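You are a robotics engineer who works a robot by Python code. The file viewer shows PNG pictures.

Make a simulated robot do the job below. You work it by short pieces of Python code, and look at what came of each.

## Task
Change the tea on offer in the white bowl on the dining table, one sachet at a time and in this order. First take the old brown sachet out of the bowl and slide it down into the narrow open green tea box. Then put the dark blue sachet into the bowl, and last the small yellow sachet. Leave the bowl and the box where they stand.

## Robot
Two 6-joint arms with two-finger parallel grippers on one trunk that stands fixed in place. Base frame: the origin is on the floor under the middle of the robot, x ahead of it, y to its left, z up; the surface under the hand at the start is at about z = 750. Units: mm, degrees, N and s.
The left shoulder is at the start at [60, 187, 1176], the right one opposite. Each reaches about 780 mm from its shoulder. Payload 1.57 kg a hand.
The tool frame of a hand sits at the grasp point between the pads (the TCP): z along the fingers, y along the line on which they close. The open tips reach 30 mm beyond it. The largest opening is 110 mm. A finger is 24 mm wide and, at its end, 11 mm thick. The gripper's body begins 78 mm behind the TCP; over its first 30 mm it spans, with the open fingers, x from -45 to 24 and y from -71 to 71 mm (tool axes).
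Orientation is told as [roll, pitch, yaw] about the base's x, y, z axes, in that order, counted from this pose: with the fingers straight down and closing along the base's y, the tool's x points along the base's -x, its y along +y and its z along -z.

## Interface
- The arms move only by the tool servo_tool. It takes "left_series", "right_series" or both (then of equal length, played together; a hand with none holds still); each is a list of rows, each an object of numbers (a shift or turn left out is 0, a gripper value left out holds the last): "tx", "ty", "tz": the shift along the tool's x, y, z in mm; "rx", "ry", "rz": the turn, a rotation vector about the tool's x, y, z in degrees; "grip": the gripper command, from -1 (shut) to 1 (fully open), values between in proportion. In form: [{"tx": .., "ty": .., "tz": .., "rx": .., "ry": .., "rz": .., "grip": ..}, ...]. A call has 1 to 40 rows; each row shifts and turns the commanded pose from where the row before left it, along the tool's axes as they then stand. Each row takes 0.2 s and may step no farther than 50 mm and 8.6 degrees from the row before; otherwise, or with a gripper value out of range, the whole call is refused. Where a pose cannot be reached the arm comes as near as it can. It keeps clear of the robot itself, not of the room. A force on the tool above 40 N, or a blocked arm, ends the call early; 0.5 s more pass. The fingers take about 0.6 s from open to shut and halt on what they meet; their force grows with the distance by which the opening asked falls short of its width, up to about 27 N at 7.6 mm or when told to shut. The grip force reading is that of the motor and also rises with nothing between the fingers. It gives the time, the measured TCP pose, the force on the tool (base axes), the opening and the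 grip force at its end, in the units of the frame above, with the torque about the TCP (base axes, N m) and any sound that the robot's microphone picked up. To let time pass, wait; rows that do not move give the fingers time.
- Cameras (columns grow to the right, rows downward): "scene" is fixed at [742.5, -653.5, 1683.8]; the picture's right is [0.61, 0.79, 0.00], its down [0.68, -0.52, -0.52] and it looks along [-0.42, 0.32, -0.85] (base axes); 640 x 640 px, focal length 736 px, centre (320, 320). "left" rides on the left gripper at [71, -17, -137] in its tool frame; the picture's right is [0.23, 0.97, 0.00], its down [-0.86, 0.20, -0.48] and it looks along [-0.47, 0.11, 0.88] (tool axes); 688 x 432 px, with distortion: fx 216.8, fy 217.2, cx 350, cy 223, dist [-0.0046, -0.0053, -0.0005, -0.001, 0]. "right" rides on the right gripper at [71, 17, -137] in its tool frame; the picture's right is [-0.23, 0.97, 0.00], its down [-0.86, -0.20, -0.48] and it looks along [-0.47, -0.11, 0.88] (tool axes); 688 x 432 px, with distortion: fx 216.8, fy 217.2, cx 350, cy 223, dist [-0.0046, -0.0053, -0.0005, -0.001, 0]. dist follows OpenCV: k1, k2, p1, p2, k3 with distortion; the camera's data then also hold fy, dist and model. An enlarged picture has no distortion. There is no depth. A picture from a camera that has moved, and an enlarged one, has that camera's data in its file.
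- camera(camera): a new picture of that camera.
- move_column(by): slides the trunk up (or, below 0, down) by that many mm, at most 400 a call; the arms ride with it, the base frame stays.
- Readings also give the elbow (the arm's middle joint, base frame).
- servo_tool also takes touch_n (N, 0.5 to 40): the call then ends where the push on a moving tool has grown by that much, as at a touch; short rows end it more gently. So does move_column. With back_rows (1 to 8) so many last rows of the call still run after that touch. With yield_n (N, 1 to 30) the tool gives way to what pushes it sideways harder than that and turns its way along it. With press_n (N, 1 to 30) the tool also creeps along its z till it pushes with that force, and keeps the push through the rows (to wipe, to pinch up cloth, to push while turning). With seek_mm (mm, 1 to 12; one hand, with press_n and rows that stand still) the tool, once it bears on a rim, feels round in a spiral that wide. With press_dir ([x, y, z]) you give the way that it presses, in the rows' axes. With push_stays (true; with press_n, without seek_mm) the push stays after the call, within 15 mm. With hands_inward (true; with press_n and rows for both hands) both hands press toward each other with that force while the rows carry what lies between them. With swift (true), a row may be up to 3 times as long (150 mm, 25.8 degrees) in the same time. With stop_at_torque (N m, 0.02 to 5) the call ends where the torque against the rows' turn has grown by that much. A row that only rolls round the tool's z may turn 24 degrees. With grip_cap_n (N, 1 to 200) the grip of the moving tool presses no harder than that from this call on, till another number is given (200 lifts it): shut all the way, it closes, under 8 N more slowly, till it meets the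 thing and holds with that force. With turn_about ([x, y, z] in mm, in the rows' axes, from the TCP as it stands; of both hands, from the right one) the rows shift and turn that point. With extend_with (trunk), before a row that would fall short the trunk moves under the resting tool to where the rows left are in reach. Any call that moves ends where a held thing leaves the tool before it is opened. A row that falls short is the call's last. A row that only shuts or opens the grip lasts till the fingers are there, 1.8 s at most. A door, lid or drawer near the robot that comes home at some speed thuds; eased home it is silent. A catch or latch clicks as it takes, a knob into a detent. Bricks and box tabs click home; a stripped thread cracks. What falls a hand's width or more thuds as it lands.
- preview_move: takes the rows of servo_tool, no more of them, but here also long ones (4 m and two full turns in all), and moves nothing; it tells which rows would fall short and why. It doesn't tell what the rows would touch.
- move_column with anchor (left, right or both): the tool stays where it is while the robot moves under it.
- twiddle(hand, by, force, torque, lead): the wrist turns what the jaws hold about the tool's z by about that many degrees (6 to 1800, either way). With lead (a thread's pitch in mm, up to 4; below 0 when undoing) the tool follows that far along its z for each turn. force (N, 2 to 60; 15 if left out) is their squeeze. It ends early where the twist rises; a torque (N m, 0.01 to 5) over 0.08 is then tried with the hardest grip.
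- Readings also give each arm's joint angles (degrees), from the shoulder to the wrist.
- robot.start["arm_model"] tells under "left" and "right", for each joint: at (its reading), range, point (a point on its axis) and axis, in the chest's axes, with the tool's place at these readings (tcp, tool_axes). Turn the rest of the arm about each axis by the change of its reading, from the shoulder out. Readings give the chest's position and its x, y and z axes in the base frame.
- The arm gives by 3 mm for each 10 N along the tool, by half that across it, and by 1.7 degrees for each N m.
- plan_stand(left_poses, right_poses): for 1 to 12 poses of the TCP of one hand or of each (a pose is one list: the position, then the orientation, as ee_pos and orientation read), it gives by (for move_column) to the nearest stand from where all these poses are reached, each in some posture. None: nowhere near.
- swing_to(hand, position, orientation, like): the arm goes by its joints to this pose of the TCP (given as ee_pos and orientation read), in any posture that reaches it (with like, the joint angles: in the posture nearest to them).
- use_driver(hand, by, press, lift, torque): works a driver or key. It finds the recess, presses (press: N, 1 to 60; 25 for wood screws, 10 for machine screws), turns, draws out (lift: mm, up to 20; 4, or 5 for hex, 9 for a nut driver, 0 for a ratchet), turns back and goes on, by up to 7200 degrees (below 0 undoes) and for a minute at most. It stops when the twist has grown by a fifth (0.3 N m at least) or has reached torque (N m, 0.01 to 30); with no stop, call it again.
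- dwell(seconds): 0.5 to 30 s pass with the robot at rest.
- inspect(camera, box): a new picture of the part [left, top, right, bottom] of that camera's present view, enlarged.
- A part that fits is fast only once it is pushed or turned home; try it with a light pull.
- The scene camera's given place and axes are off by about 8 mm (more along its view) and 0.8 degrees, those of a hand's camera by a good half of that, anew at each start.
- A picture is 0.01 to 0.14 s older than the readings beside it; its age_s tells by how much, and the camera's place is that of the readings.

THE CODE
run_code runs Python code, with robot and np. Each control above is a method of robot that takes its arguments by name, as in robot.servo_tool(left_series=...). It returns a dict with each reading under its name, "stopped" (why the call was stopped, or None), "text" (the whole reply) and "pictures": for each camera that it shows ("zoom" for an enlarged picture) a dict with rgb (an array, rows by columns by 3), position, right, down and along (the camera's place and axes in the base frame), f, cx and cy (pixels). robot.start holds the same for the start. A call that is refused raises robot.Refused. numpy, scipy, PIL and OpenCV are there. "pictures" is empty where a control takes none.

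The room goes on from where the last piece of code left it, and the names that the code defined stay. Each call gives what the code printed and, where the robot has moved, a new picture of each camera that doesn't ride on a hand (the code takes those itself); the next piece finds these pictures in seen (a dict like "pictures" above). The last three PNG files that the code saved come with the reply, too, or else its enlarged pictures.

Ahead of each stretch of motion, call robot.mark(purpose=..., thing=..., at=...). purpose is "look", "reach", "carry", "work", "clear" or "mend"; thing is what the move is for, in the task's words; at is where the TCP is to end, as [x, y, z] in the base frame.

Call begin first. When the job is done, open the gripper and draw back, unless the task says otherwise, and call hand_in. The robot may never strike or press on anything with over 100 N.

Request:
begin()

```text
The code runs in /workdir/runs/start0.
t: 0.0
left_ee_pos: [399.3, -79.5, 1074.5]
left_orientation: [-0.1, 0.0, 0.0]
left_ft_force: [0.0, 0.9, -1.1]
left_moment: [0.02, -0.01, 0.02]
left_gripper_width: 110.2
left_grip_force: 0.0
left_joint angles: [-38.1, 34.1, 0.0, 80.9, 0.1, 64.8, 38.0]
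left_elbow: [204.4, 73.9, 1395.0]
right_ee_pos: [263.6, -358.2, 1048.2]
right_orientation: [0.0, 0.1, 0.0]
right_ft_force: [0.4, -0.2, -0.6]
right_moment: [0.0, 0.03, 0.01]
right_gripper_width: 110.1
right_grip_force: 0.0
right_joint angles: [40.0, 7.4, 0.0, 130.3, 0.0, 42.4, -40.0]
right_elbow: [113.3, -229.4, 1455.8]
trunk travel left (down, up): [-704.0, 286.0]
chest position: [0.9, -1.7, 1176.4]
chest axes: [[1.0, 0.0002, -0.0007], [-0.0002, 1.0, 0.0012], [0.0007, -0.0012, 1.0]]
at 0 s; pictures: scene
```

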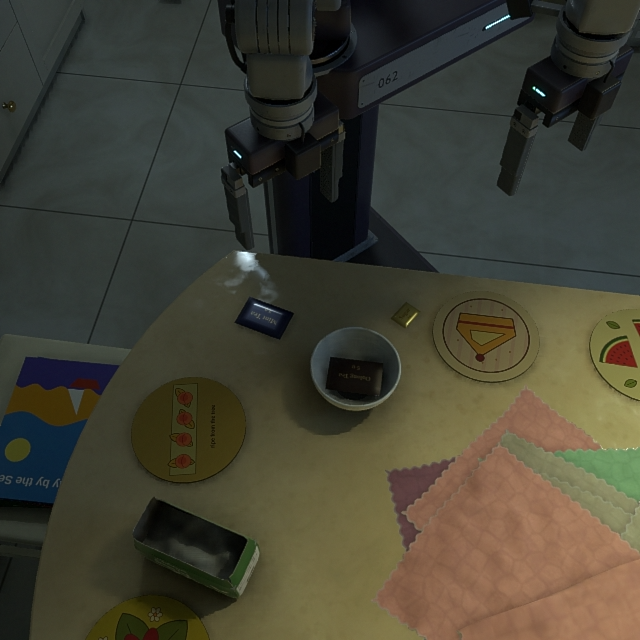

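```python
from PIL import Image
import json
print(robot.start.keys())
print(robot.start['arm_model'])
def save(p,name,gain=1.0,scale=1):
    a=p['rgb'].astype(float)
    a=np.clip(255*(a/255*gain)**0.8,0,255).astype(np.uint8)
    im=Image.fromarray(a)
    if scale!=1: im=im.resize((int(im.width*scale),int(im.height*scale)),Image.LANCZOS)
    im.save(name)
S0=robot.start['pictures']['scene']
print({k:v for k,v in S0.items() if k!='rgb'})
r=robot.inspect(camera='scene',box=[295,305,425,435]); Zb=r['pictures']['zoom']; print({k:v for k,v in Zb.items() if k!='rgb'},Zb['rgb'].shape); save(Zb,'zb.png',1.5)
r=robot.inspect(camera='scene',box=[120,470,280,630]); Zx=r['pictures']['zoom']; save(Zx,'zx.png',1.5)
r=robot.inspect(camera='scene',box=[215,270,315,370]); Zl=r['pictures']['zoom']; save(Zl,'zl.png',1.5)
```

```text
dict_keys(['stopped', 'text', 't', 'left_ee_pos', 'left_orientation', 'left_ft_force', 'left_moment', 'left_gripper_width', 'left_grip_force', 'left_joint angles', 'left_elbow', 'right_ee_pos', 'right_orientation', 'right_ft_force', 'right_moment', 'right_gripper_width', 'right_grip_force', 'right_joint angles', 'right_elbow', 'trunk travel left (down, up)', 'chest position', 'chest axes', 'pictures', 'arm_model'])
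{'left': {'at': [-38.06, 34.07, 0.0, 80.94, 0.14, 64.84, 37.98], 'range': [[-129.0, 129.0], [-18.0, 155.0], [0.0, 0.0], [2.0, 147.0], [-164.0, 164.0], [-55.0, 115.0], [-172.0, 172.0]], 'point': [[59.2, 188.7, -99.9], [59.2, 188.8, 0.1], [96.9, 159.3, 71.2], [206.8, 73.3, 218.3], [275.3, 19.7, 214.7], [397.3, -75.9, 142.7], [397.4, -76.2, 72.7]], 'axis': [[-0.0007, 0.0012, 1.0], [0.6165, 0.7873, -0.0005], [0.0, 0.0, 0.0], [0.6165, 0.7873, -0.0005], [-0.7138, 0.5592, 0.4216], [0.6157, 0.788, -0.0027], [-0.0014, 0.0045, 1.0]], 'slides': [False, False, False, False, False, False, False], 'tcp': [397.6, -77.0, -100.3], 'tool_axes': [[-1.0, 0.0003, -0.0014], [0.0003, 1.0, -0.0045], [0.0014, -0.0045, -1.0]]}, 'right': {'at': [39.96, 7.36, 0.0, 130.29, 0.03, 42.35, -39.98], 'range': [[-129.0, 129.0], [-18.0, 155.0], [0.0, 0.0], [2.0, 147.0], [-164.0, 164.0], [-55.0, 115.0], [-172.0, 172.0]], 'point': [[59.2, -186.1, -99.4], [59.2, -186.0, 0.6], [67.5, -192.9, 85.6], [112.4, -230.4, 279.7], [172.9, -281.1, 242.9], [261.2, -355.2, 116.8], [261.3, -355.2, 46.8]], 'axis': [[0.0007, -0.0012, -1.0], [0.6422, 0.7665, -0.0005], [0.0, 0.0, 0.0], [0.6422, 0.7665, -0.0005], [0.5169, -0.4335, -0.7381], [0.6426, 0.7662, -0.0001], [0.001, -0.0009, -1.0]], 'slides': [False, False, False, False, False, False, False], 'tcp': [261.5, -355.4, -126.2], 'tool_axes': [[-1.0, 0.0, -0.001], [0.0, 1.0, -0.0009], [0.001, -0.0009, -1.0]]}}
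{'position': array([ 742.5, -653.5, 1683.8]), 'right': array([0.6095, 0.7928, 0.    ]), 'down': array([ 0.6754, -0.5192, -0.5236]), 'along': array([-0.4151,  0.3191, -0.8519]), 'f': 736.0, 'cx': 320.0, 'cy': 320.0, 'age_s': 0.04}
{'position': array([ 742.5, -653.5, 1683.8]), 'right': array([0.6095, 0.7928, 0.    ]), 'down': array([ 0.6754, -0.5192, -0.5236]), 'along': array([-0.4151,  0.3191, -0.8519]), 'f': 3623.3, 'cx': 123.1, 'cy': 73.8, 'age_s': 0.04} (640, 640, 3)
at 0 s; pictures: zb.png, zx.png, zl.png
```

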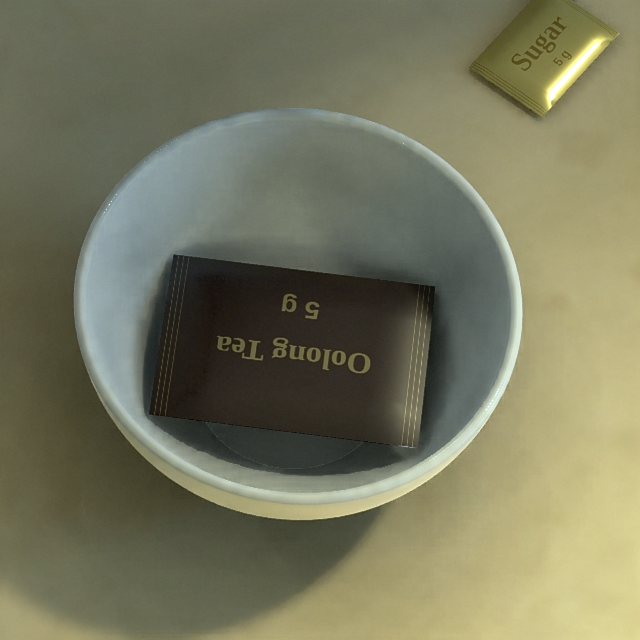

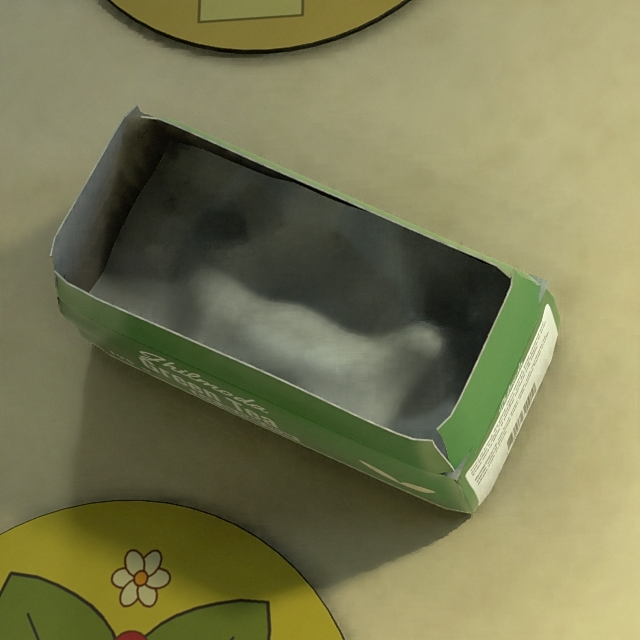

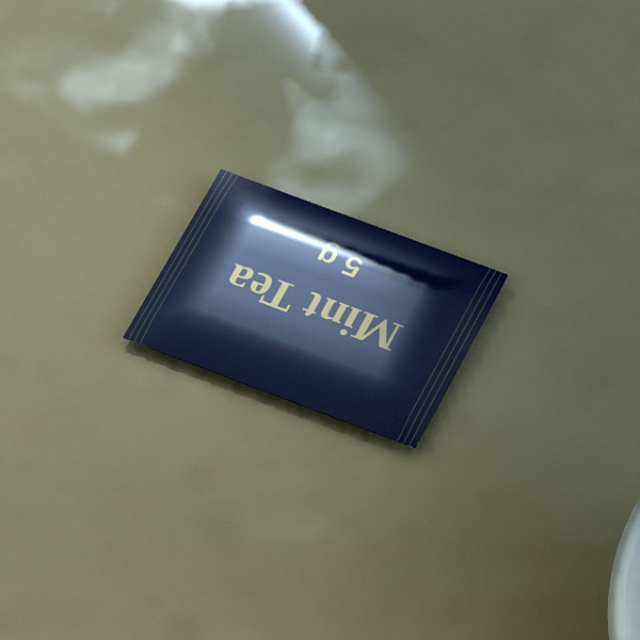

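```python
R0=robot.camera(camera='right')['pictures']['right']; L0=robot.camera(camera='left')['pictures']['left']
print({k:v for k,v in R0.items() if k!='rgb'}); print({k:v for k,v in L0.items() if k!='rgb'})
save(R0,'r0.png',1.2,2); save(L0,'l0.png',1.2,2)
r=robot.inspect(camera='scene',box=[370,280,440,350]); Zy=r['pictures']['zoom']; save(Zy,'zy.png',1.5)
```

```text
{'position': array([ 193.3, -341.8, 1185.7]), 'right': array([0.226 , 0.9742, 0.0018]), 'down': array([ 0.8553, -0.1993,  0.4782]), 'along': array([ 0.4661, -0.1065, -0.8783]), 'f': 216.8, 'cx': 350.0, 'cy': 223.0, 'fy': 217.2, 'dist': array([-0.0046, -0.0053, -0.0005, -0.001 ,  0.    ]), 'model': 'radial', 'age_s': 0.044}
{'position': array([ 327.2,  -95.8, 1209.6]), 'right': array([-2.285e-01,  9.736e-01,  1.000e-04]), 'down': array([0.8544, 0.2004, 0.4794]), 'along': array([ 0.4667,  0.1096, -0.8776]), 'f': 216.8, 'cx': 350.0, 'cy': 223.0, 'fy': 217.2, 'dist': array([-0.0046, -0.0053, -0.0005, -0.001 ,  0.    ]), 'model': 'radial', 'age_s': 0.029}
at 0 s; pictures: r0.png, l0.png, zy.png
```

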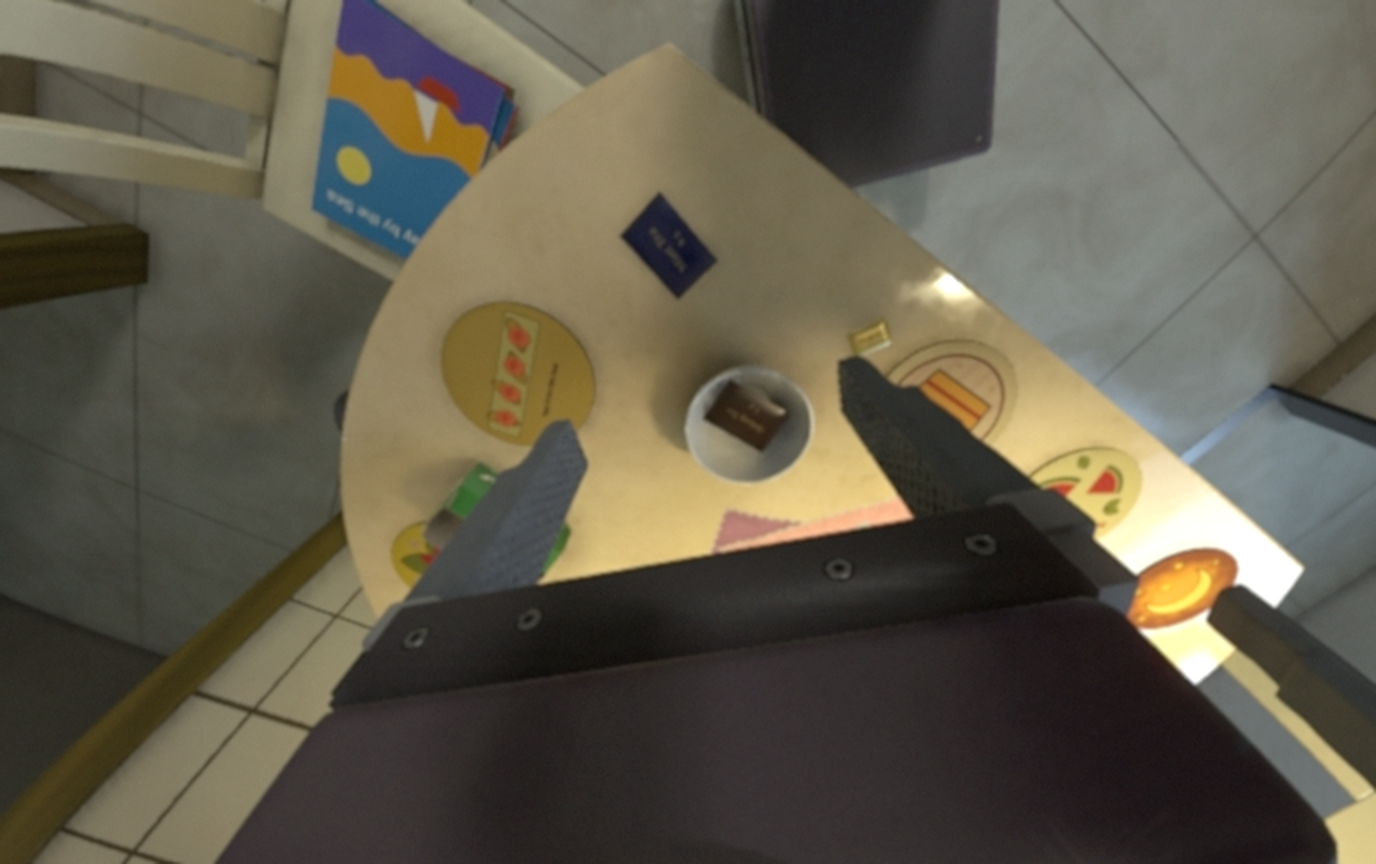

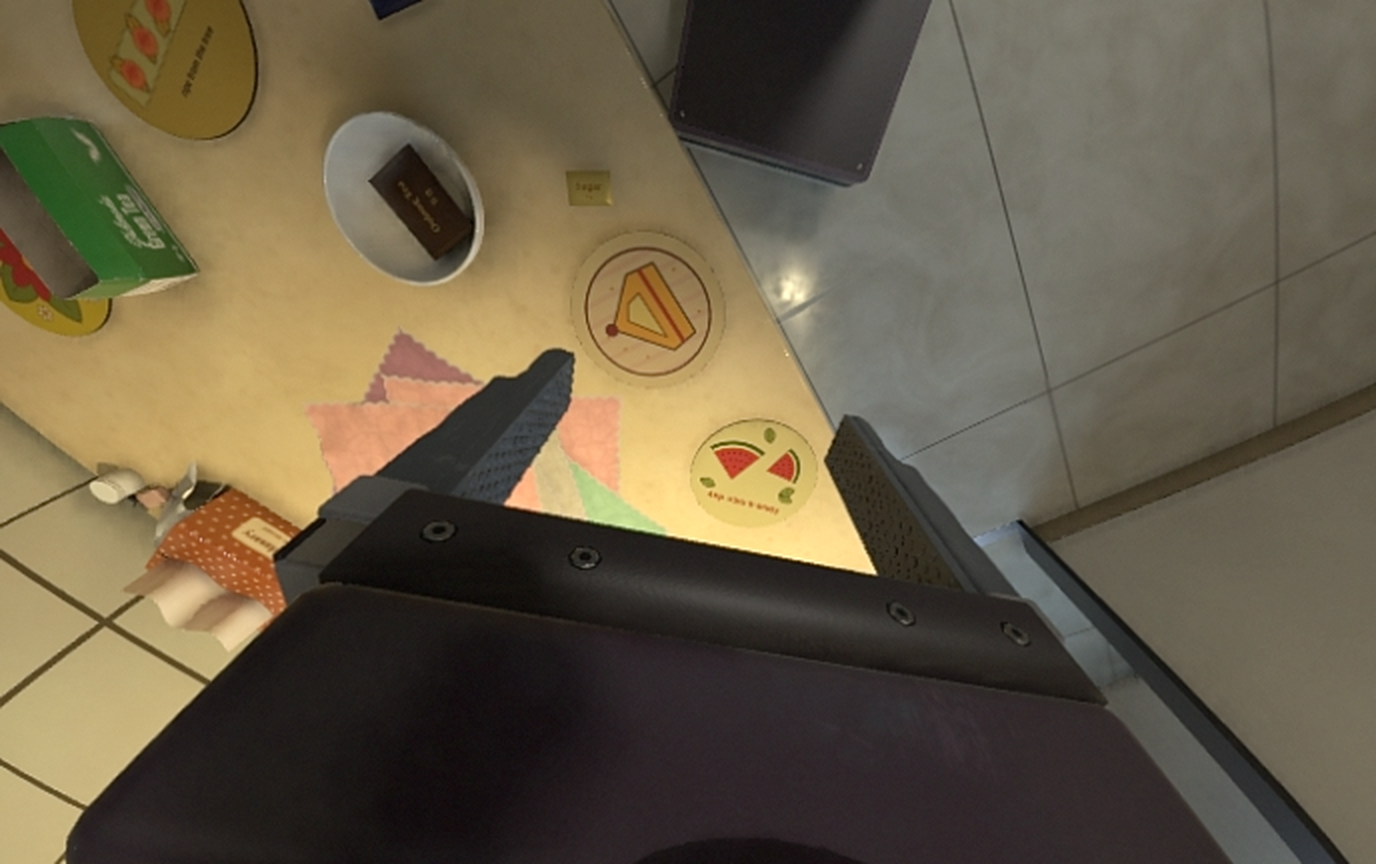

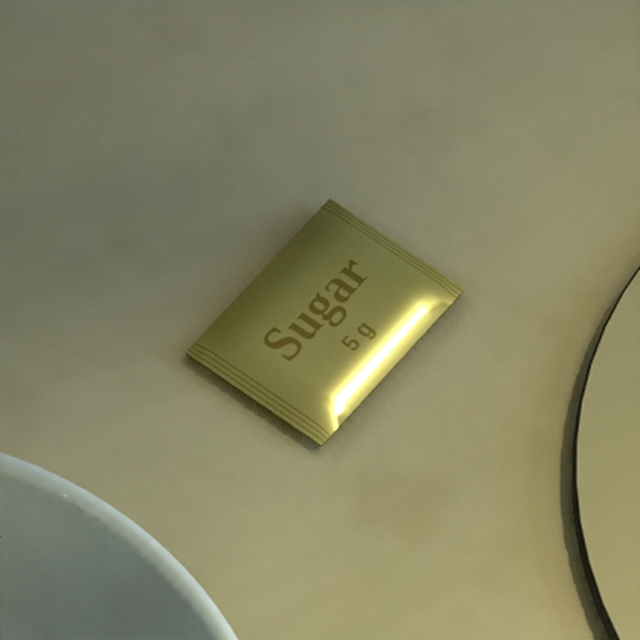

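```python
import cv2
def ray(p,uv):
    u,v=uv
    fy=p.get('fy',p['f'])
    if 'dist' in p and p['dist'] is not None and np.any(p['dist']):
        K=np.array([[p['f'],0,p['cx']],[0,fy,p['cy']],[0,0,1.]])
        x,y=cv2.undistortPoints(np.array([[[u,v]]],float),K,np.array(p['dist'],float))[0,0]
    else:
        x=(u-p['cx'])/p['f']; y=(v-p['cy'])/fy
    d=np.array(p['along'])+x*np.array(p['right'])+y*np.array(p['down'])
    return np.array(p['position'],float),d/np.linalg.norm(d)
def onz(p,uv,z):
    o,d=ray(p,uv); return o+d*(z-o[2])/d[2]
def proj(p,P):
    P=np.array(P,float)-p['position']
    M=np.array([p['right'],p['down'],p['along']]).T
    c=np.linalg.solve(M,P.T).T
    x=c[...,0]/c[...,2]; y=c[...,1]/c[...,2]
    if 'dist' in p and p['dist'] is not None and np.any(p['dist']):
        k1,k2,p1,p2,k3=p['dist']; r2=x*x+y*y
        s=1+k1*r2+k2*r2*r2+k3*r2**3
        x,y=x*s+2*p1*x*y+p2*(r2+2*x*x), y*s+p1*(r2+2*y*y)+2*p2*x*y
    return np.stack([p['cx']+p['f']*x,p['cy']+p.get('fy',p['f'])*y],-1)
def tri(obs):
    A=np.zeros((3,3));b=np.zeros(3);rs=[]
    for p,uv in obs:
        o,d=ray(p,uv);M=np.eye(3)-np.outer(d,d);A+=M;b+=M@o;rs.append((o,M))
    X=np.linalg.solve(A,b)
    return X,[round(float(np.linalg.norm(M@(X-o))),1) for o,M in rs]
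np.set_printoptions(precision=1,suppress=True)
def zoom(cam,box,name,gain=1.3):
    p=robot.inspect(camera=cam,box=box)['pictures']['zoom']; save(p,name,gain); return p
Rb=zoom('right',[335,170,420,255],'rb.png')
Lb=zoom('left',[150,45,255,150],'lb.png')
Lx=zoom('left',[0,45,120,165],'lx.png')
for p in (Rb,Lb,Lx): print({k:v for k,v in p.items() if k!='rgb'},p['rgb'].shape)
```

```text
{'position': array([ 193.3, -341.8, 1185.7]), 'right': array([0.2, 1. , 0. ]), 'down': array([ 0.9, -0.2,  0.5]), 'along': array([ 0.5, -0.1, -0.9]), 'f': 1104.6, 'cx': 203.4, 'cy': 269.8, 'age_s': 0.044} (433, 688, 3)
{'position': array([ 327.2,  -95.8, 1209.6]), 'right': array([-0.2,  1. ,  0. ]), 'down': array([0.9, 0.2, 0.5]), 'along': array([ 0.5,  0.1, -0.9]), 'f': 871.0, 'cx': 943.1, 'cy': 726.1, 'age_s': 0.029} (433, 688, 3)
{'position': array([ 327.2,  -95.8, 1209.6]), 'right': array([-0.2,  1. ,  0. ]), 'down': array([0.9, 0.2, 0.5]), 'along': array([ 0.5,  0.1, -0.9]), 'f': 677.6, 'cx': 1313.3, 'cy': 615.6, 'age_s': 0.029} (433, 688, 3)
at 0 s; pictures: rb.png, lb.png, lx.png
```

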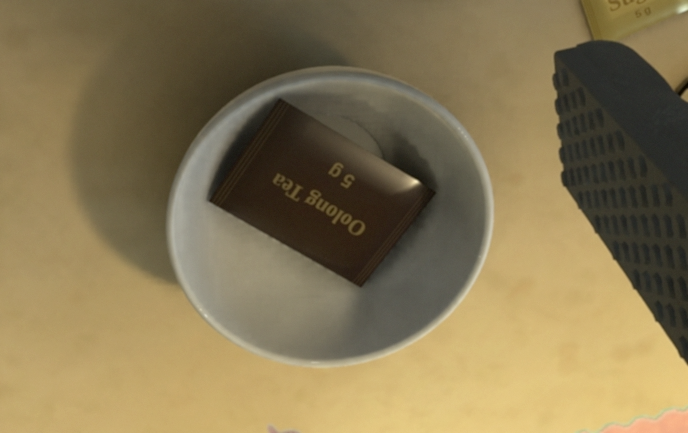

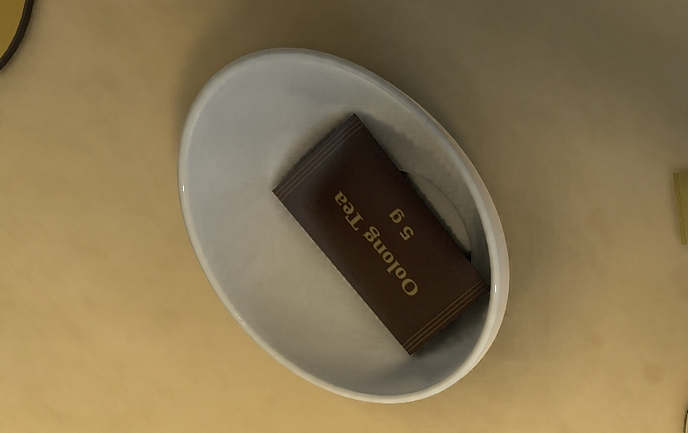

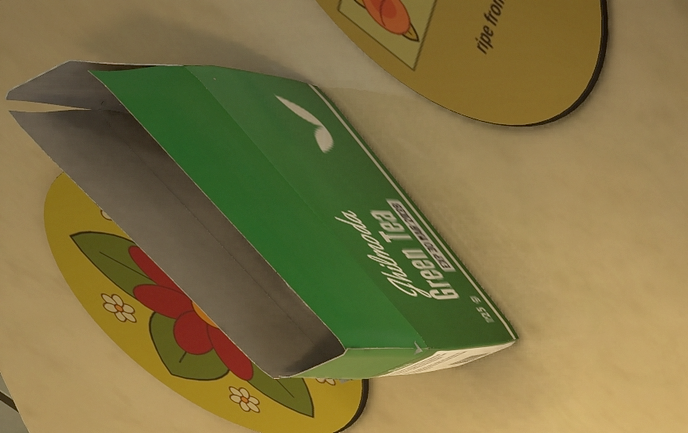

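```python
br={'A':[(Zb,(415,447)),(Rb,(361,287)),(Lb,(410,355))],
'B':[(Zb,(150,413)),(Rb,(208,200)),(Lb,(272,191))],
'C':[(Zb,(174,255)),(Rb,(280,98)),(Lb,(355,112))],
'D':[(Zb,(434,286)),(Rb,(436,191)),(Lb,(490,288))]}
for k,o in br.items(): print(k,tri(o),tri(o[1:]))
Rl=zoom('right',[300,90,370,155],'rl.png')
Ry=zoom('right',[410,145,460,190],'ry.png')
Ly=zoom('left',[270,70,320,115],'ly.png')
```

```text
A (array([ 435.5, -325.7,  769.2]), [9.1, 3.0, 10.0]) (array([ 427.3, -326. ,  780. ]), [4.4, 4.4])
B (array([ 380.9, -379.1,  770.2]), [10.9, 3.9, 10.0]) (array([ 374.1, -379.7,  778.9]), [4.4, 4.4])
C (array([ 344.3, -342. ,  769.3]), [11.1, 3.6, 10.8]) (array([ 337.6, -342.8,  779.6]), [4.7, 4.7])
D (array([ 398.6, -288.4,  768.1]), [9.9, 2.5, 10.6]) (array([ 390.6, -289.7,  780. ]), [4.2, 4.2])
at 0 s; pictures: rl.png, ry.png, ly.png
```

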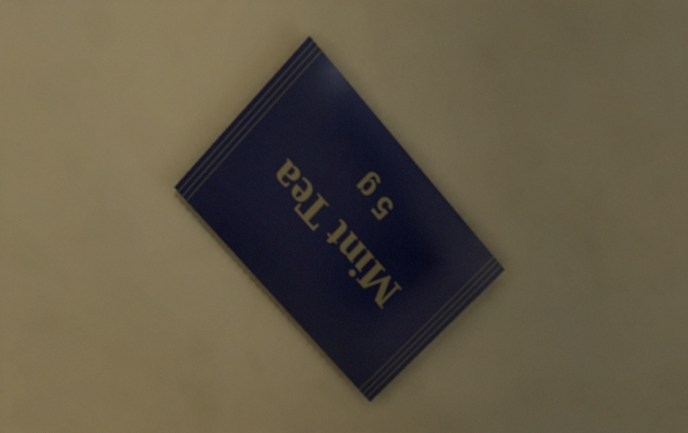

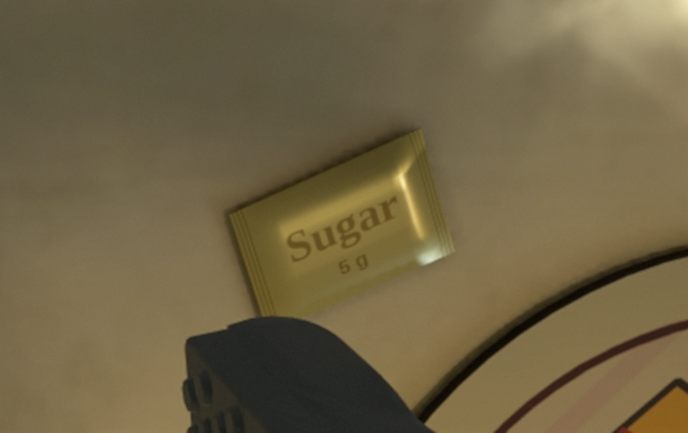

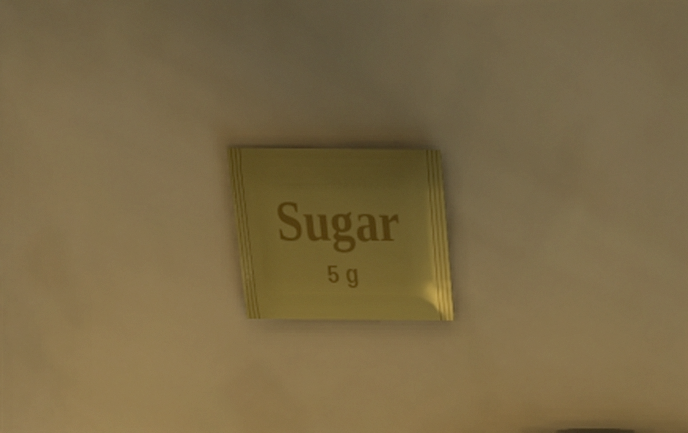

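```python
def tiles(cam,region,w,h):
    x0,y0,x1,y1=region; out=[]
    nx=max(1,int(np.ceil((x1-x0)/(w*0.92)))); ny=max(1,int(np.ceil((y1-y0)/(h*0.92))))
    for y in np.linspace(y0,y1-h,ny):
        for x in np.linspace(x0,x1-w,nx):
            out.append(robot.inspect(camera=cam,box=[int(x),int(y),int(x+w),int(y+h)])['pictures']['zoom'])
    return out
def ortho(ps,z,xr,yr,res):
    xs=np.arange(xr[0],xr[1],res); ys=np.arange(yr[0],yr[1],res)
    Y,X=np.meshgrid(ys,xs)
    P=np.stack([X,Y,np.full_like(X,z)],-1).reshape(-1,3)
    out=np.zeros(X.shape+(3,),np.uint8); best=np.zeros(X.shape)
    for p in ps:
        uv=proj(p,P).reshape(X.shape+(2,)).astype(np.float32)
        H,W=p['rgb'].shape[:2]
        m=np.minimum(np.minimum(uv[...,0],W-1-uv[...,0]),np.minimum(uv[...,1],H-1-uv[...,1]))
        im=cv2.remap(p['rgb'],uv[...,0],uv[...,1],cv2.INTER_LINEAR)
        s=m>best; out[s]=im[s]; best[s]=m[s]
    return out
import time
t0=time.time()
TS=tiles('scene',[60,240,640,640],160,160)
TR=tiles('right',[190,10,600,300],172,108)
TL=tiles('left',[0,0,430,290],172,108)
print(len(TS),len(TR),len(TL),time.time()-t0)
XR=(120,760);YR=(-720,100)
OS=ortho(TS,750,XR,YR,0.7);OR=ortho(TR,750,XR,YR,0.7);OL=ortho(TL,750,XR,YR,0.7)
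for n,o in (('os',OS),('or',OR),('ol',OL)): save({'rgb':o},n+'.png',1.3)
```

```text
12 9 9 16.0603449344635
at 0 s; pictures: os.png, or.png, ol.png
```

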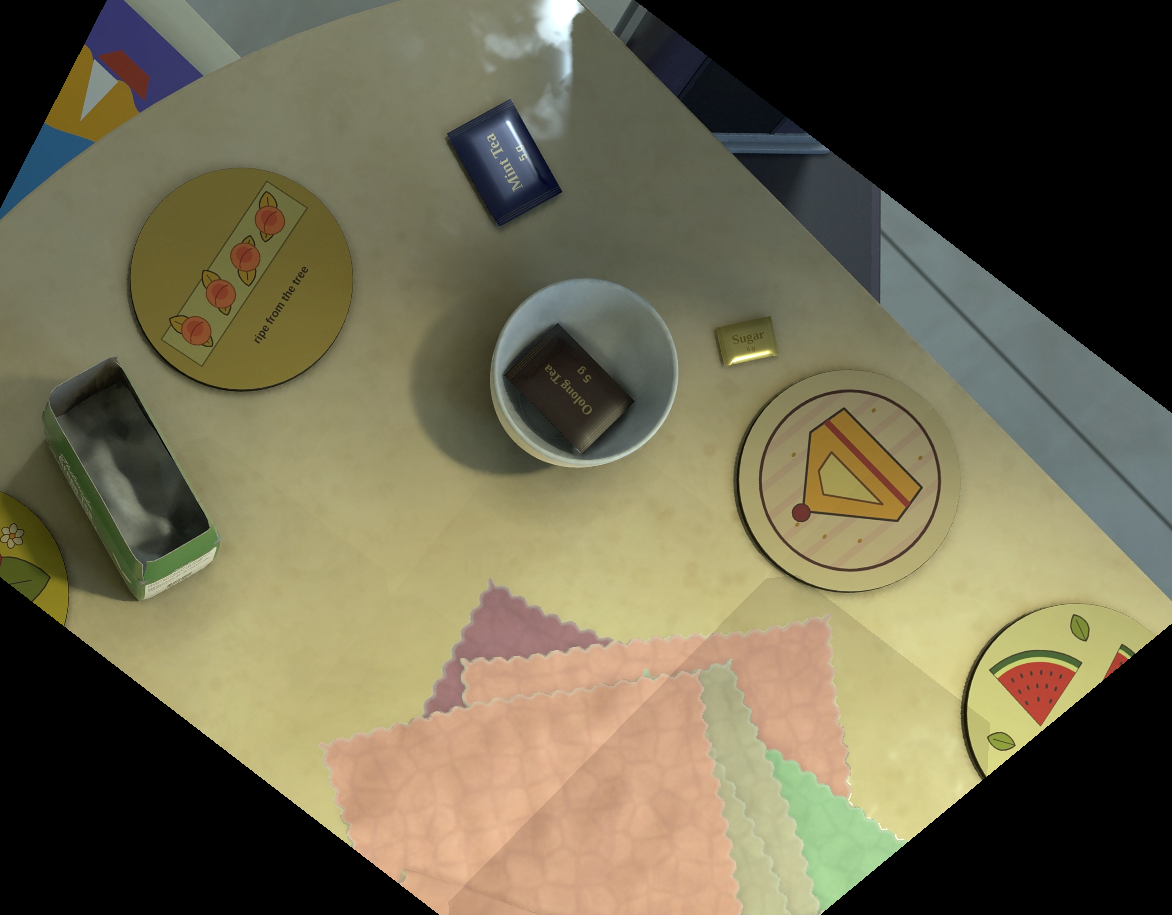

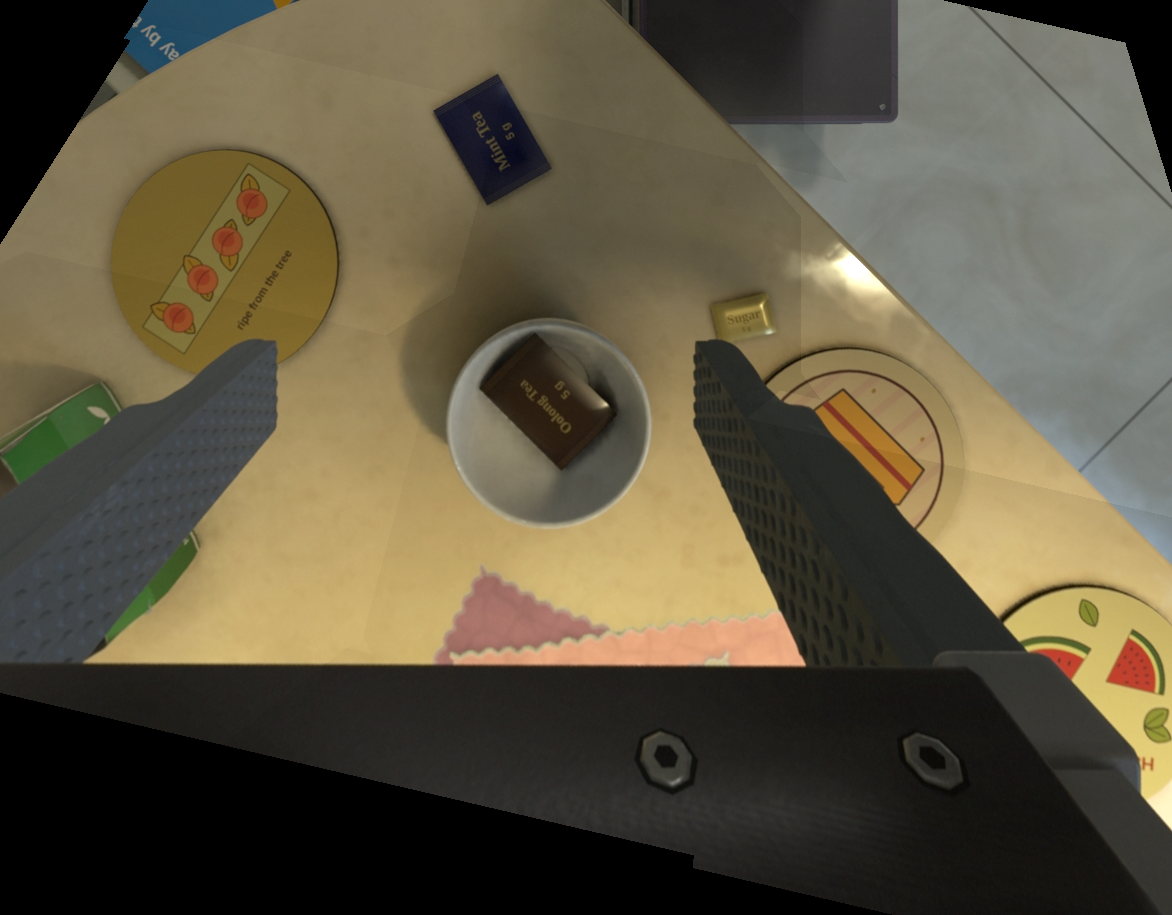

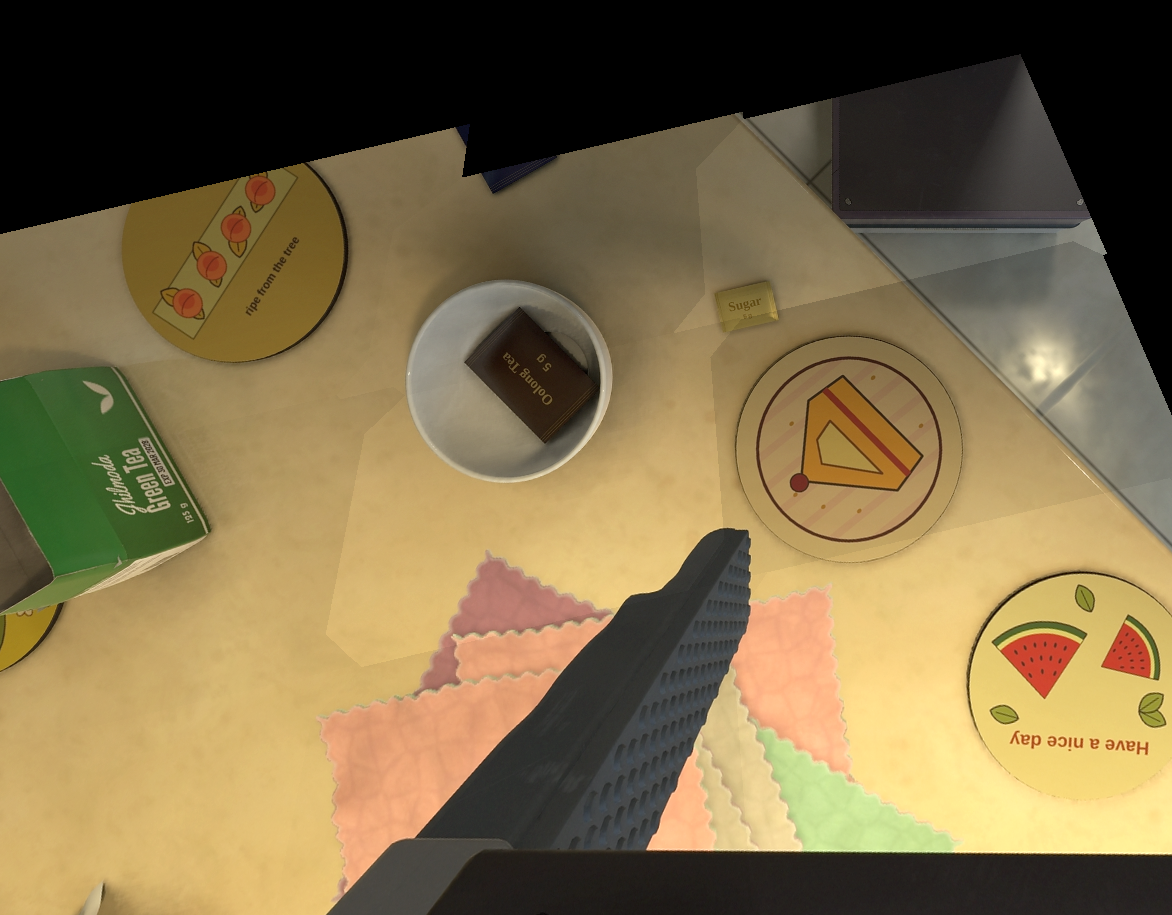

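```python
from scipy.spatial.transform import Rotation as Rot
from scipy.optimize import least_squares
def prep(o):
    g=cv2.cvtColor(o,cv2.COLOR_RGB2GRAY).astype(np.float32); g=np.log(g+10)
    return cv2.GaussianBlur(g,(0,0),1.0)-cv2.GaussianBlur(g,(0,0),5)
def match(A,B,pa,pb,h=14,s=8):
    pa=np.round(pa).astype(int);pb=np.round(pb).astype(int)
    T=A[pa[1]-h:pa[1]+h+1,pa[0]-h:pa[0]+h+1]
    if min(pb)-h-s<0: return None,0
    W=B[pb[1]-h-s:pb[1]+h+s+1,pb[0]-h-s:pb[0]+h+s+1]
    if W.shape!=(2*(h+s)+1,)*2: return None,0
    c=cv2.matchTemplate(W,T,cv2.TM_CCOEFF_NORMED); j,i=np.unravel_index(c.argmax(),c.shape)
    if i in(0,2*s) or j in (0,2*s): return None,0
    dx=0.5*(c[j,i-1]-c[j,i+1])/(c[j,i-1]-2*c[j,i]+c[j,i+1]); dy=0.5*(c[j-1,i]-c[j+1,i])/(c[j-1,i]-2*c[j,i]+c[j+1,i])
    return pb+np.array([i-s+dx,j-s+dy]),c.max()
def o2w(p,z=750): return np.array([XR[0]+0.7*p[1],YR[0]+0.7*p[0],z])
def camM(p):
    M=np.array([p['right'],p['down'],p['along']],float).T
    U,_,V=np.linalg.svd(M); return U@V
def nrm_w(p,P):
    c=camM(p).T@(np.array(P)-p['position']); return c/np.linalg.norm(c)
def nrm_uv(p,uv):
    o,d=ray(p,uv); return camM(p).T@d
PS,PR,PL=prep(OS),prep(OR),prep(OL)
feats={'p1':((269,219),(252,202),(260,190)),'p2':((245,257),(227,241),(236,228)),'p3':((221,294),(202,279),(212,266)),'p4':((196,331),(178,317),(187,303)),
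't1':((264,331),(247,317),(255,303)),'t2':((298,279),(282,263),(290,250)),
'c1':((844,412),(843,392),(843,379)),'c2':((918,488),(920,471),(919,457)),'c3':((802,512),None,(800,483)),'c4':((832,455),None,(830,424)),
'm1':((1079,627),(1088,613),(1085,598)),'m2':((1001,741),None,(1004,714)),'m3':((1041,720),None,(1045,693)),'m4':((1075,662),(1084,649),(1081,634)),
'k1':((494,590),(485,577),(490,561)),'k2':((330,750),None,(325,722)),'k3':((824,623),None,(825,593)),'k4':((468,665),None,(460,640))}
OBS=[] # (cam, picture, name, unit vector in camera axes, sigma)
for n,(a,b,c) in feats.items():
    OBS.append(('scene',S0,n,nrm_w(S0,o2w(a)),0.0004))
    for cam,p,PP,q in (('right',R0,PR,b),('left',L0,PL,c)):
        if q is None: continue
        m,sc=match(PS,PP,a,q)
        print(n,cam,m,round(float(sc),2))
        if sc>0.6: OBS.append((cam,p,n,nrm_w(p,o2w(m)),0.0007))
def add(cam,p,n,uv,s=None):
    OBS.append((cam,p,n,nrm_uv(p,uv),s or max(0.0005,1.5/p['f'])))
for k,o in br.items():
    for cam,(p,uv) in zip(('scene','right','left'),o):
        if not(k=='D' and cam=='left'): add(cam,p,'br'+k,uv)
for k,a,b in (('A',(416,448),(371,402)),('B',(123,338),(174,187)),('C',(221,169),(310,36)),('D',(508,274),(505,269))):
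    add('scene',Zl,'bl'+k,a); add('right',Rl,'bl'+k,b)
for k,a,b,c in (('A',(187,354),(228,213),(228,146)),('B',(330,199),(421,127),(440,150)),('C',(464,291),(455,251),(454,320)),('D',(321,446),None,(247,318))):
    add('scene',Zy,'ye'+k,a); add('left',Ly,'ye'+k,c)
    if b: add('right',Ry,'ye'+k,b)
CAMS=['scene','right','left']; CAL={c:np.zeros(6) for c in CAMS}
def corr(cam,p,cal=None):
    c=(cal or CAL)[cam]; M=camM(p)
    return np.array(p['position'])+M@c[:3], M@Rot.from_rotvec(np.radians(c[3:])).as_matrix()
def fix(cam,p):
    o,M=corr(cam,p); q=dict(p); q.update(position=o,right=M[:,0],down=M[:,1],along=M[:,2]); return q
def BA(extra=None):
    names=sorted({o[2] for o in OBS}); idx={n:i for i,n in enumerate(names)}
    X0=[]
    for n in names:
        A=np.zeros((3,3));b=np.zeros(3)
        for cam,p,m,v,s in OBS:
            if m==n:
                d=camM(p)@v;M=np.eye(3)-np.outer(d,d);A+=M;b+=M@p['position']
        X0.append(np.linalg.solve(A,b))
    Ms=np.array([camM(o[1]) for o in OBS]); Os=np.array([o[1]['position'] for o in OBS]); V=np.array([o[3] for o in OBS]); Sg=np.array([o[4] for o in OBS])
    ci=np.array([CAMS.index(o[0]) for o in OBS]); pi=np.array([idx[o[2]] for o in OBS])
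    pri=np.array([5,5,9,.5,.5,.5]+[2.8,2.8,4,.3,.3,.3]*2)
    def f(x):
        c=x[:18].reshape(3,6); X=x[18:].reshape(-1,3)
        Rc=Rot.from_rotvec(np.radians(c[:,3:])).as_matrix()
        o=Os+np.einsum('nij,nj->ni',Ms,c[ci,:3]); M=Ms@Rc[ci]
        d=np.einsum('nji,nj->ni',M,X[pi]-o); d/=np.linalg.norm(d,axis=1)[:,None]
        r=[((d-V)/Sg[:,None]).ravel(),x[:18]/pri]
        if extra: r.append(np.array(extra({n:X[i] for n,i in idx.items()},c)))
        return np.concatenate(r)
    s=least_squares(f,np.concatenate([np.zeros(18),np.ravel(X0)]),loss='soft_l1',f_scale=2.5)
    for i,c in enumerate(CAMS): CAL[c]=s.x[6*i:6*i+6]
    res=np.linalg.norm(s.fun[:3*len(OBS)].reshape(-1,3),axis=1)
    print('rms',np.sqrt((res**2).mean()),[(o[0],o[2],round(r,1)) for o,r in zip(OBS,res) if r>2.5])
    C=np.linalg.inv(s.jac.T@s.jac); sd=np.sqrt(np.diag(C))
    return {n:s.x[18+3*i:21+3*i] for n,i in idx.items()},{n:sd[18+3*i:21+3*i] for n,i in idx.items()}
PT,SD=BA()
np.set_printoptions(precision=2,suppress=True)
print(CAL)
for n in PT: print(n,PT[n],SD[n])
```

```text
p1 right [251.1 202.1] 0.97
p1 left [259.4 190. ] 0.49
p2 right [227.1 241.3] 0.96
p2 left [235.7 228. ] 0.97
p3 right [202.9 279.7] 0.96
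p3 left [212.  265.9] 0.99
p4 right [177.9 317.9] 0.97
p4 left [187.2 303.5] 0.94
t1 right [247.1 317. ] 0.97
t1 left [255.4 302.7] 0.97
t2 right [281.3 263.3] 0.97
t2 left [289.  249.8] 0.99
c1 right [843.2 392.8] 0.98
c1 left [842.9 379.5] 0.96
c2 right [920.2 470.5] 0.96
c2 left [918.8 456.6] 0.97
c3 left [800.1 482. ] 0.99
c4 left [830.8 423.6] 0.96
m1 right [1087.9  612.1] 0.97
m1 left [1084.1  597.6] 0.97
m2 left [1004.3  714.4] 0.71
m3 left [1045.2  693. ] 0.47
m4 right [1083.3  648.1] 0.98
m4 left [1079.5  633.5] 0.97
k1 right [485.6 577. ] 0.97
k1 left [490.7 561.4] 0.97
k2 left [327.1 725. ] 0.57
k3 left [824.3 593.4] 0.76
k4 left [460.4 641.5] 0.87
rms 760.2077396261689 [('scene', 'm3', np.float64(4587.6)), ('scene', 'k2', np.float64(4660.4))]
{'scene': array([-7.71, -0.77, -1.69,  0.75, -0.38, -0.58]), 'right': array([ 2.45, -2.14,  0.43,  0.07, -0.02, -0.02]), 'left': array([-1.66,  2.47,  0.53, -0.01, -0.21, -0.33])}
blA [ 260.81 -375.54  758.04] [2.81 2.9  5.17]
blB [ 195.6  -412.88  758.01] [2.94 3.08 5.27]
blC [ 170.37 -368.3   758.8 ] [2.99 2.9  5.4 ]
blD [ 235.2  -331.18  758.59] [2.82 2.76 5.26]
brA [ 427.26 -325.77  782.98] [3.02 2.72 4.78]
brB [ 374.5  -378.52  782.74] [2.88 2.87 4.79]
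brC [ 338.47 -342.4   782.89] [2.79 2.74 4.82]
brD [ 390.91 -289.38  782.78] [2.9  2.65 4.84]
c1 [ 388.   -132.73  760.05] [2.93 2.79 5.09]
c2 [440.65 -80.54 760.34] [3.14 3.02 5.12]
c3 [ 458.52 -161.88  760.21] [3.19 2.76 5.04]
c4 [ 418.3  -140.97  760.16] [3.03 2.78 5.1 ]
k1 [ 515.39 -376.43  757.47] [3.48 2.98 4.98]
k2 [1086.07 -873.17 1990.2 ] [35748637.29 21916254.48 31277343.8 ]
k3 [ 535.69 -145.12  758.66] [3.59 2.87 5.03]
k4 [ 569.01 -395.02  761.23] [3.79 3.1  4.96]
m1 [536.51  32.9  760.74] [3.7  3.7  5.23]
m2 [617.02 -21.35 760.42] [4.15 3.47 5.14]
m3 [1057.01 -663.42 2041.83] [27055333.52   311406.59 30206813.5 ]
m4 [561.06  29.92 760.76] [3.84 3.7  5.22]
p1 [ 258.21 -536.65  759.2 ] [2.95 3.75 5.06]
p2 [ 285.08 -553.13  758.95] [2.95 3.85 5.03]
p3 [ 311.31 -569.63  758.91] [2.99 3.96 5.03]
p4 [ 337.43 -586.81  758.84] [3.04 4.07 5.03]
t1 [ 336.74 -539.35  758.95] [2.98 3.76 5.  ]
t2 [ 300.03 -515.94  759.13] [2.91 3.61 5.01]
yeA [ 328.94 -222.2   757.17] [2.79 2.61 5.07]
yeB [ 320.23 -183.68  757.87] [2.78 2.65 5.09]
yeC [ 347.21 -177.47  757.75] [2.82 2.67 5.09]
yeD [ 355.92 -216.07  757.6 ] [2.84 2.63 5.12]
at 0 s; pictures: none, as the robot has not moved
```

```python
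OBS=[o for o in OBS if o[2] not in('k2','m3')]
def ex(P,c):
    zs=np.array([P[n][2] for n in P if n[0] in 'ptcm' and len(n)==2]); m=zs.mean()
    return list((zs-m)/0.3)+[(P['k1'][2]-751.5)/4]
PT,SD=BA(ex); print(CAL)
for n in PT: print(n,PT[n],SD[n])
zx,lx=fix('scene',Zx),fix('left',Lx)
for n,a,b in (('nearflap -y',(157,118),(89,70)),('nearflap -y b',(141,117),(89,70)),('nearflap +y',(511,277),(346,349)),('farflap -y',(55,273),(9,111)),('farflap +y',(432,441),(275,377)),('endflap- a',(137,105),(80,63)),('endflap- b',(51,255),(6,98)),('endflap+ far',(438,429),(283,377)),('fold near +y',(543,285),(418,348)),('bottom far +y',(473,513),(380,374)),('bottom near +y',(560,325),(518,340))):
    print(n,tri([(zx,a),(lx,b)]))
print(onz(lx,(518,340),752),onz(lx,(312,83),752),onz(zx,(473,513),752),onz(zx,(92,345),752))
Zx2=zoom('scene',[185,500,285,600],'zx2.png',1.8)
Zx1=zoom('scene',[120,485,220,585],'zx1.png',2.2)
Lx2=zoom('left',[0,50,100,155],'lx2.png',1.5); save(Lx2,'lx2.png',1.5,2)
```

```text
rms 0.2943471285642841 []
{'scene': array([-7.4 , -0.1 , -5.2 ,  0.65, -0.46, -0.51]), 'right': array([ 1.77, -2.81,  1.2 ,  0.09, -0.15, -0.09]), 'left': array([-1.  ,  2.38,  2.04,  0.07, -0.3 , -0.38])}
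blA [ 260.48 -377.34  754.52] [2.62 2.33 3.44]
blB [ 194.89 -414.9   754.6 ] [2.73 2.48 3.53]
blC [ 169.51 -370.05  755.24] [2.76 2.35 3.65]
blD [ 234.73 -332.72  754.94] [2.63 2.23 3.53]
brA [ 427.89 -327.25  779.46] [2.72 2.23 3.16]
brB [ 374.82 -380.3   779.39] [2.65 2.33 3.17]
brC [ 338.6  -343.97  779.46] [2.59 2.23 3.19]
brD [ 391.33 -290.64  779.18] [2.65 2.18 3.23]
c1 [ 388.42 -133.13  755.95] [2.67 2.26 3.23]
c2 [441.41 -80.6  755.97] [2.82 2.45 3.23]
c3 [ 459.37 -162.44  755.99] [2.83 2.25 3.22]
c4 [ 418.91 -141.41  755.97] [2.73 2.26 3.23]
k1 [ 516.5  -378.26  753.81] [3.02 2.42 3.2 ]
k3 [ 536.98 -145.59  754.47] [3.1  2.37 3.26]
k4 [ 570.43 -396.94  757.65] [3.23 2.54 3.26]
m1 [537.88  33.57 755.98] [3.23 3.   3.23]
m2 [618.81 -21.08 755.95] [3.54 2.85 3.22]
m4 [562.59  30.58 755.99] [3.33 3.01 3.22]
p1 [ 257.83 -539.41  756.  ] [2.76 2.97 3.23]
p2 [ 284.86 -555.94  755.96] [2.77 3.05 3.22]
p3 [ 311.23 -572.53  755.95] [2.79 3.13 3.22]
p4 [ 337.5  -589.8   755.94] [2.83 3.23 3.22]
t1 [ 336.81 -542.07  755.94] [2.77 2.98 3.22]
t2 [ 299.9  -518.57  755.98] [2.72 2.86 3.22]
yeA [ 329.   -223.13  753.27] [2.58 2.11 3.31]
yeB [ 320.25 -184.37  753.87] [2.58 2.14 3.32]
yeC [ 347.38 -178.13  753.72] [2.61 2.16 3.32]
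yeD [ 356.14 -216.97  753.64] [2.61 2.13 3.37]
nearflap -y (array([ 392.02, -644.21,  831.41]), [2.1, 2.1])
nearflap -y b (array([ 390.53, -647.21,  830.49]), [0.1, 0.1])
nearflap +y (array([ 496.25, -585.5 ,  830.52]), [0.4, 0.4])
farflap -y (array([ 416.32, -690.6 ,  831.61]), [0.2, 0.2])
farflap +y (array([ 521.18, -628.98,  830.79]), [0.4, 0.4])
endflap- a (array([ 387.93, -646.25,  832.97]), [0.2, 0.2])
endflap- b (array([ 410.99, -688.96,  831.46]), [0.2, 0.2])
endflap+ far (array([ 519.88, -625.57,  830.49]), [0.2, 0.2])
fold near +y (array([ 496.92, -577.08,  806.05]), [0.4, 0.4])
bottom far +y (array([ 530.59, -630.21,  783.46]), [3.6, 3.6])
bottom near +y (array([ 497.16, -574.63,  755.29]), [0.4, 0.4])
[ 498.65 -577.87  752.  ] [ 381.29 -646.02  752.  ] [ 526.65 -627.47  752.  ] [ 413.14 -695.07  752.  ]
at 0 s; pictures: zx2.png, zx1.png, lx2.png
```

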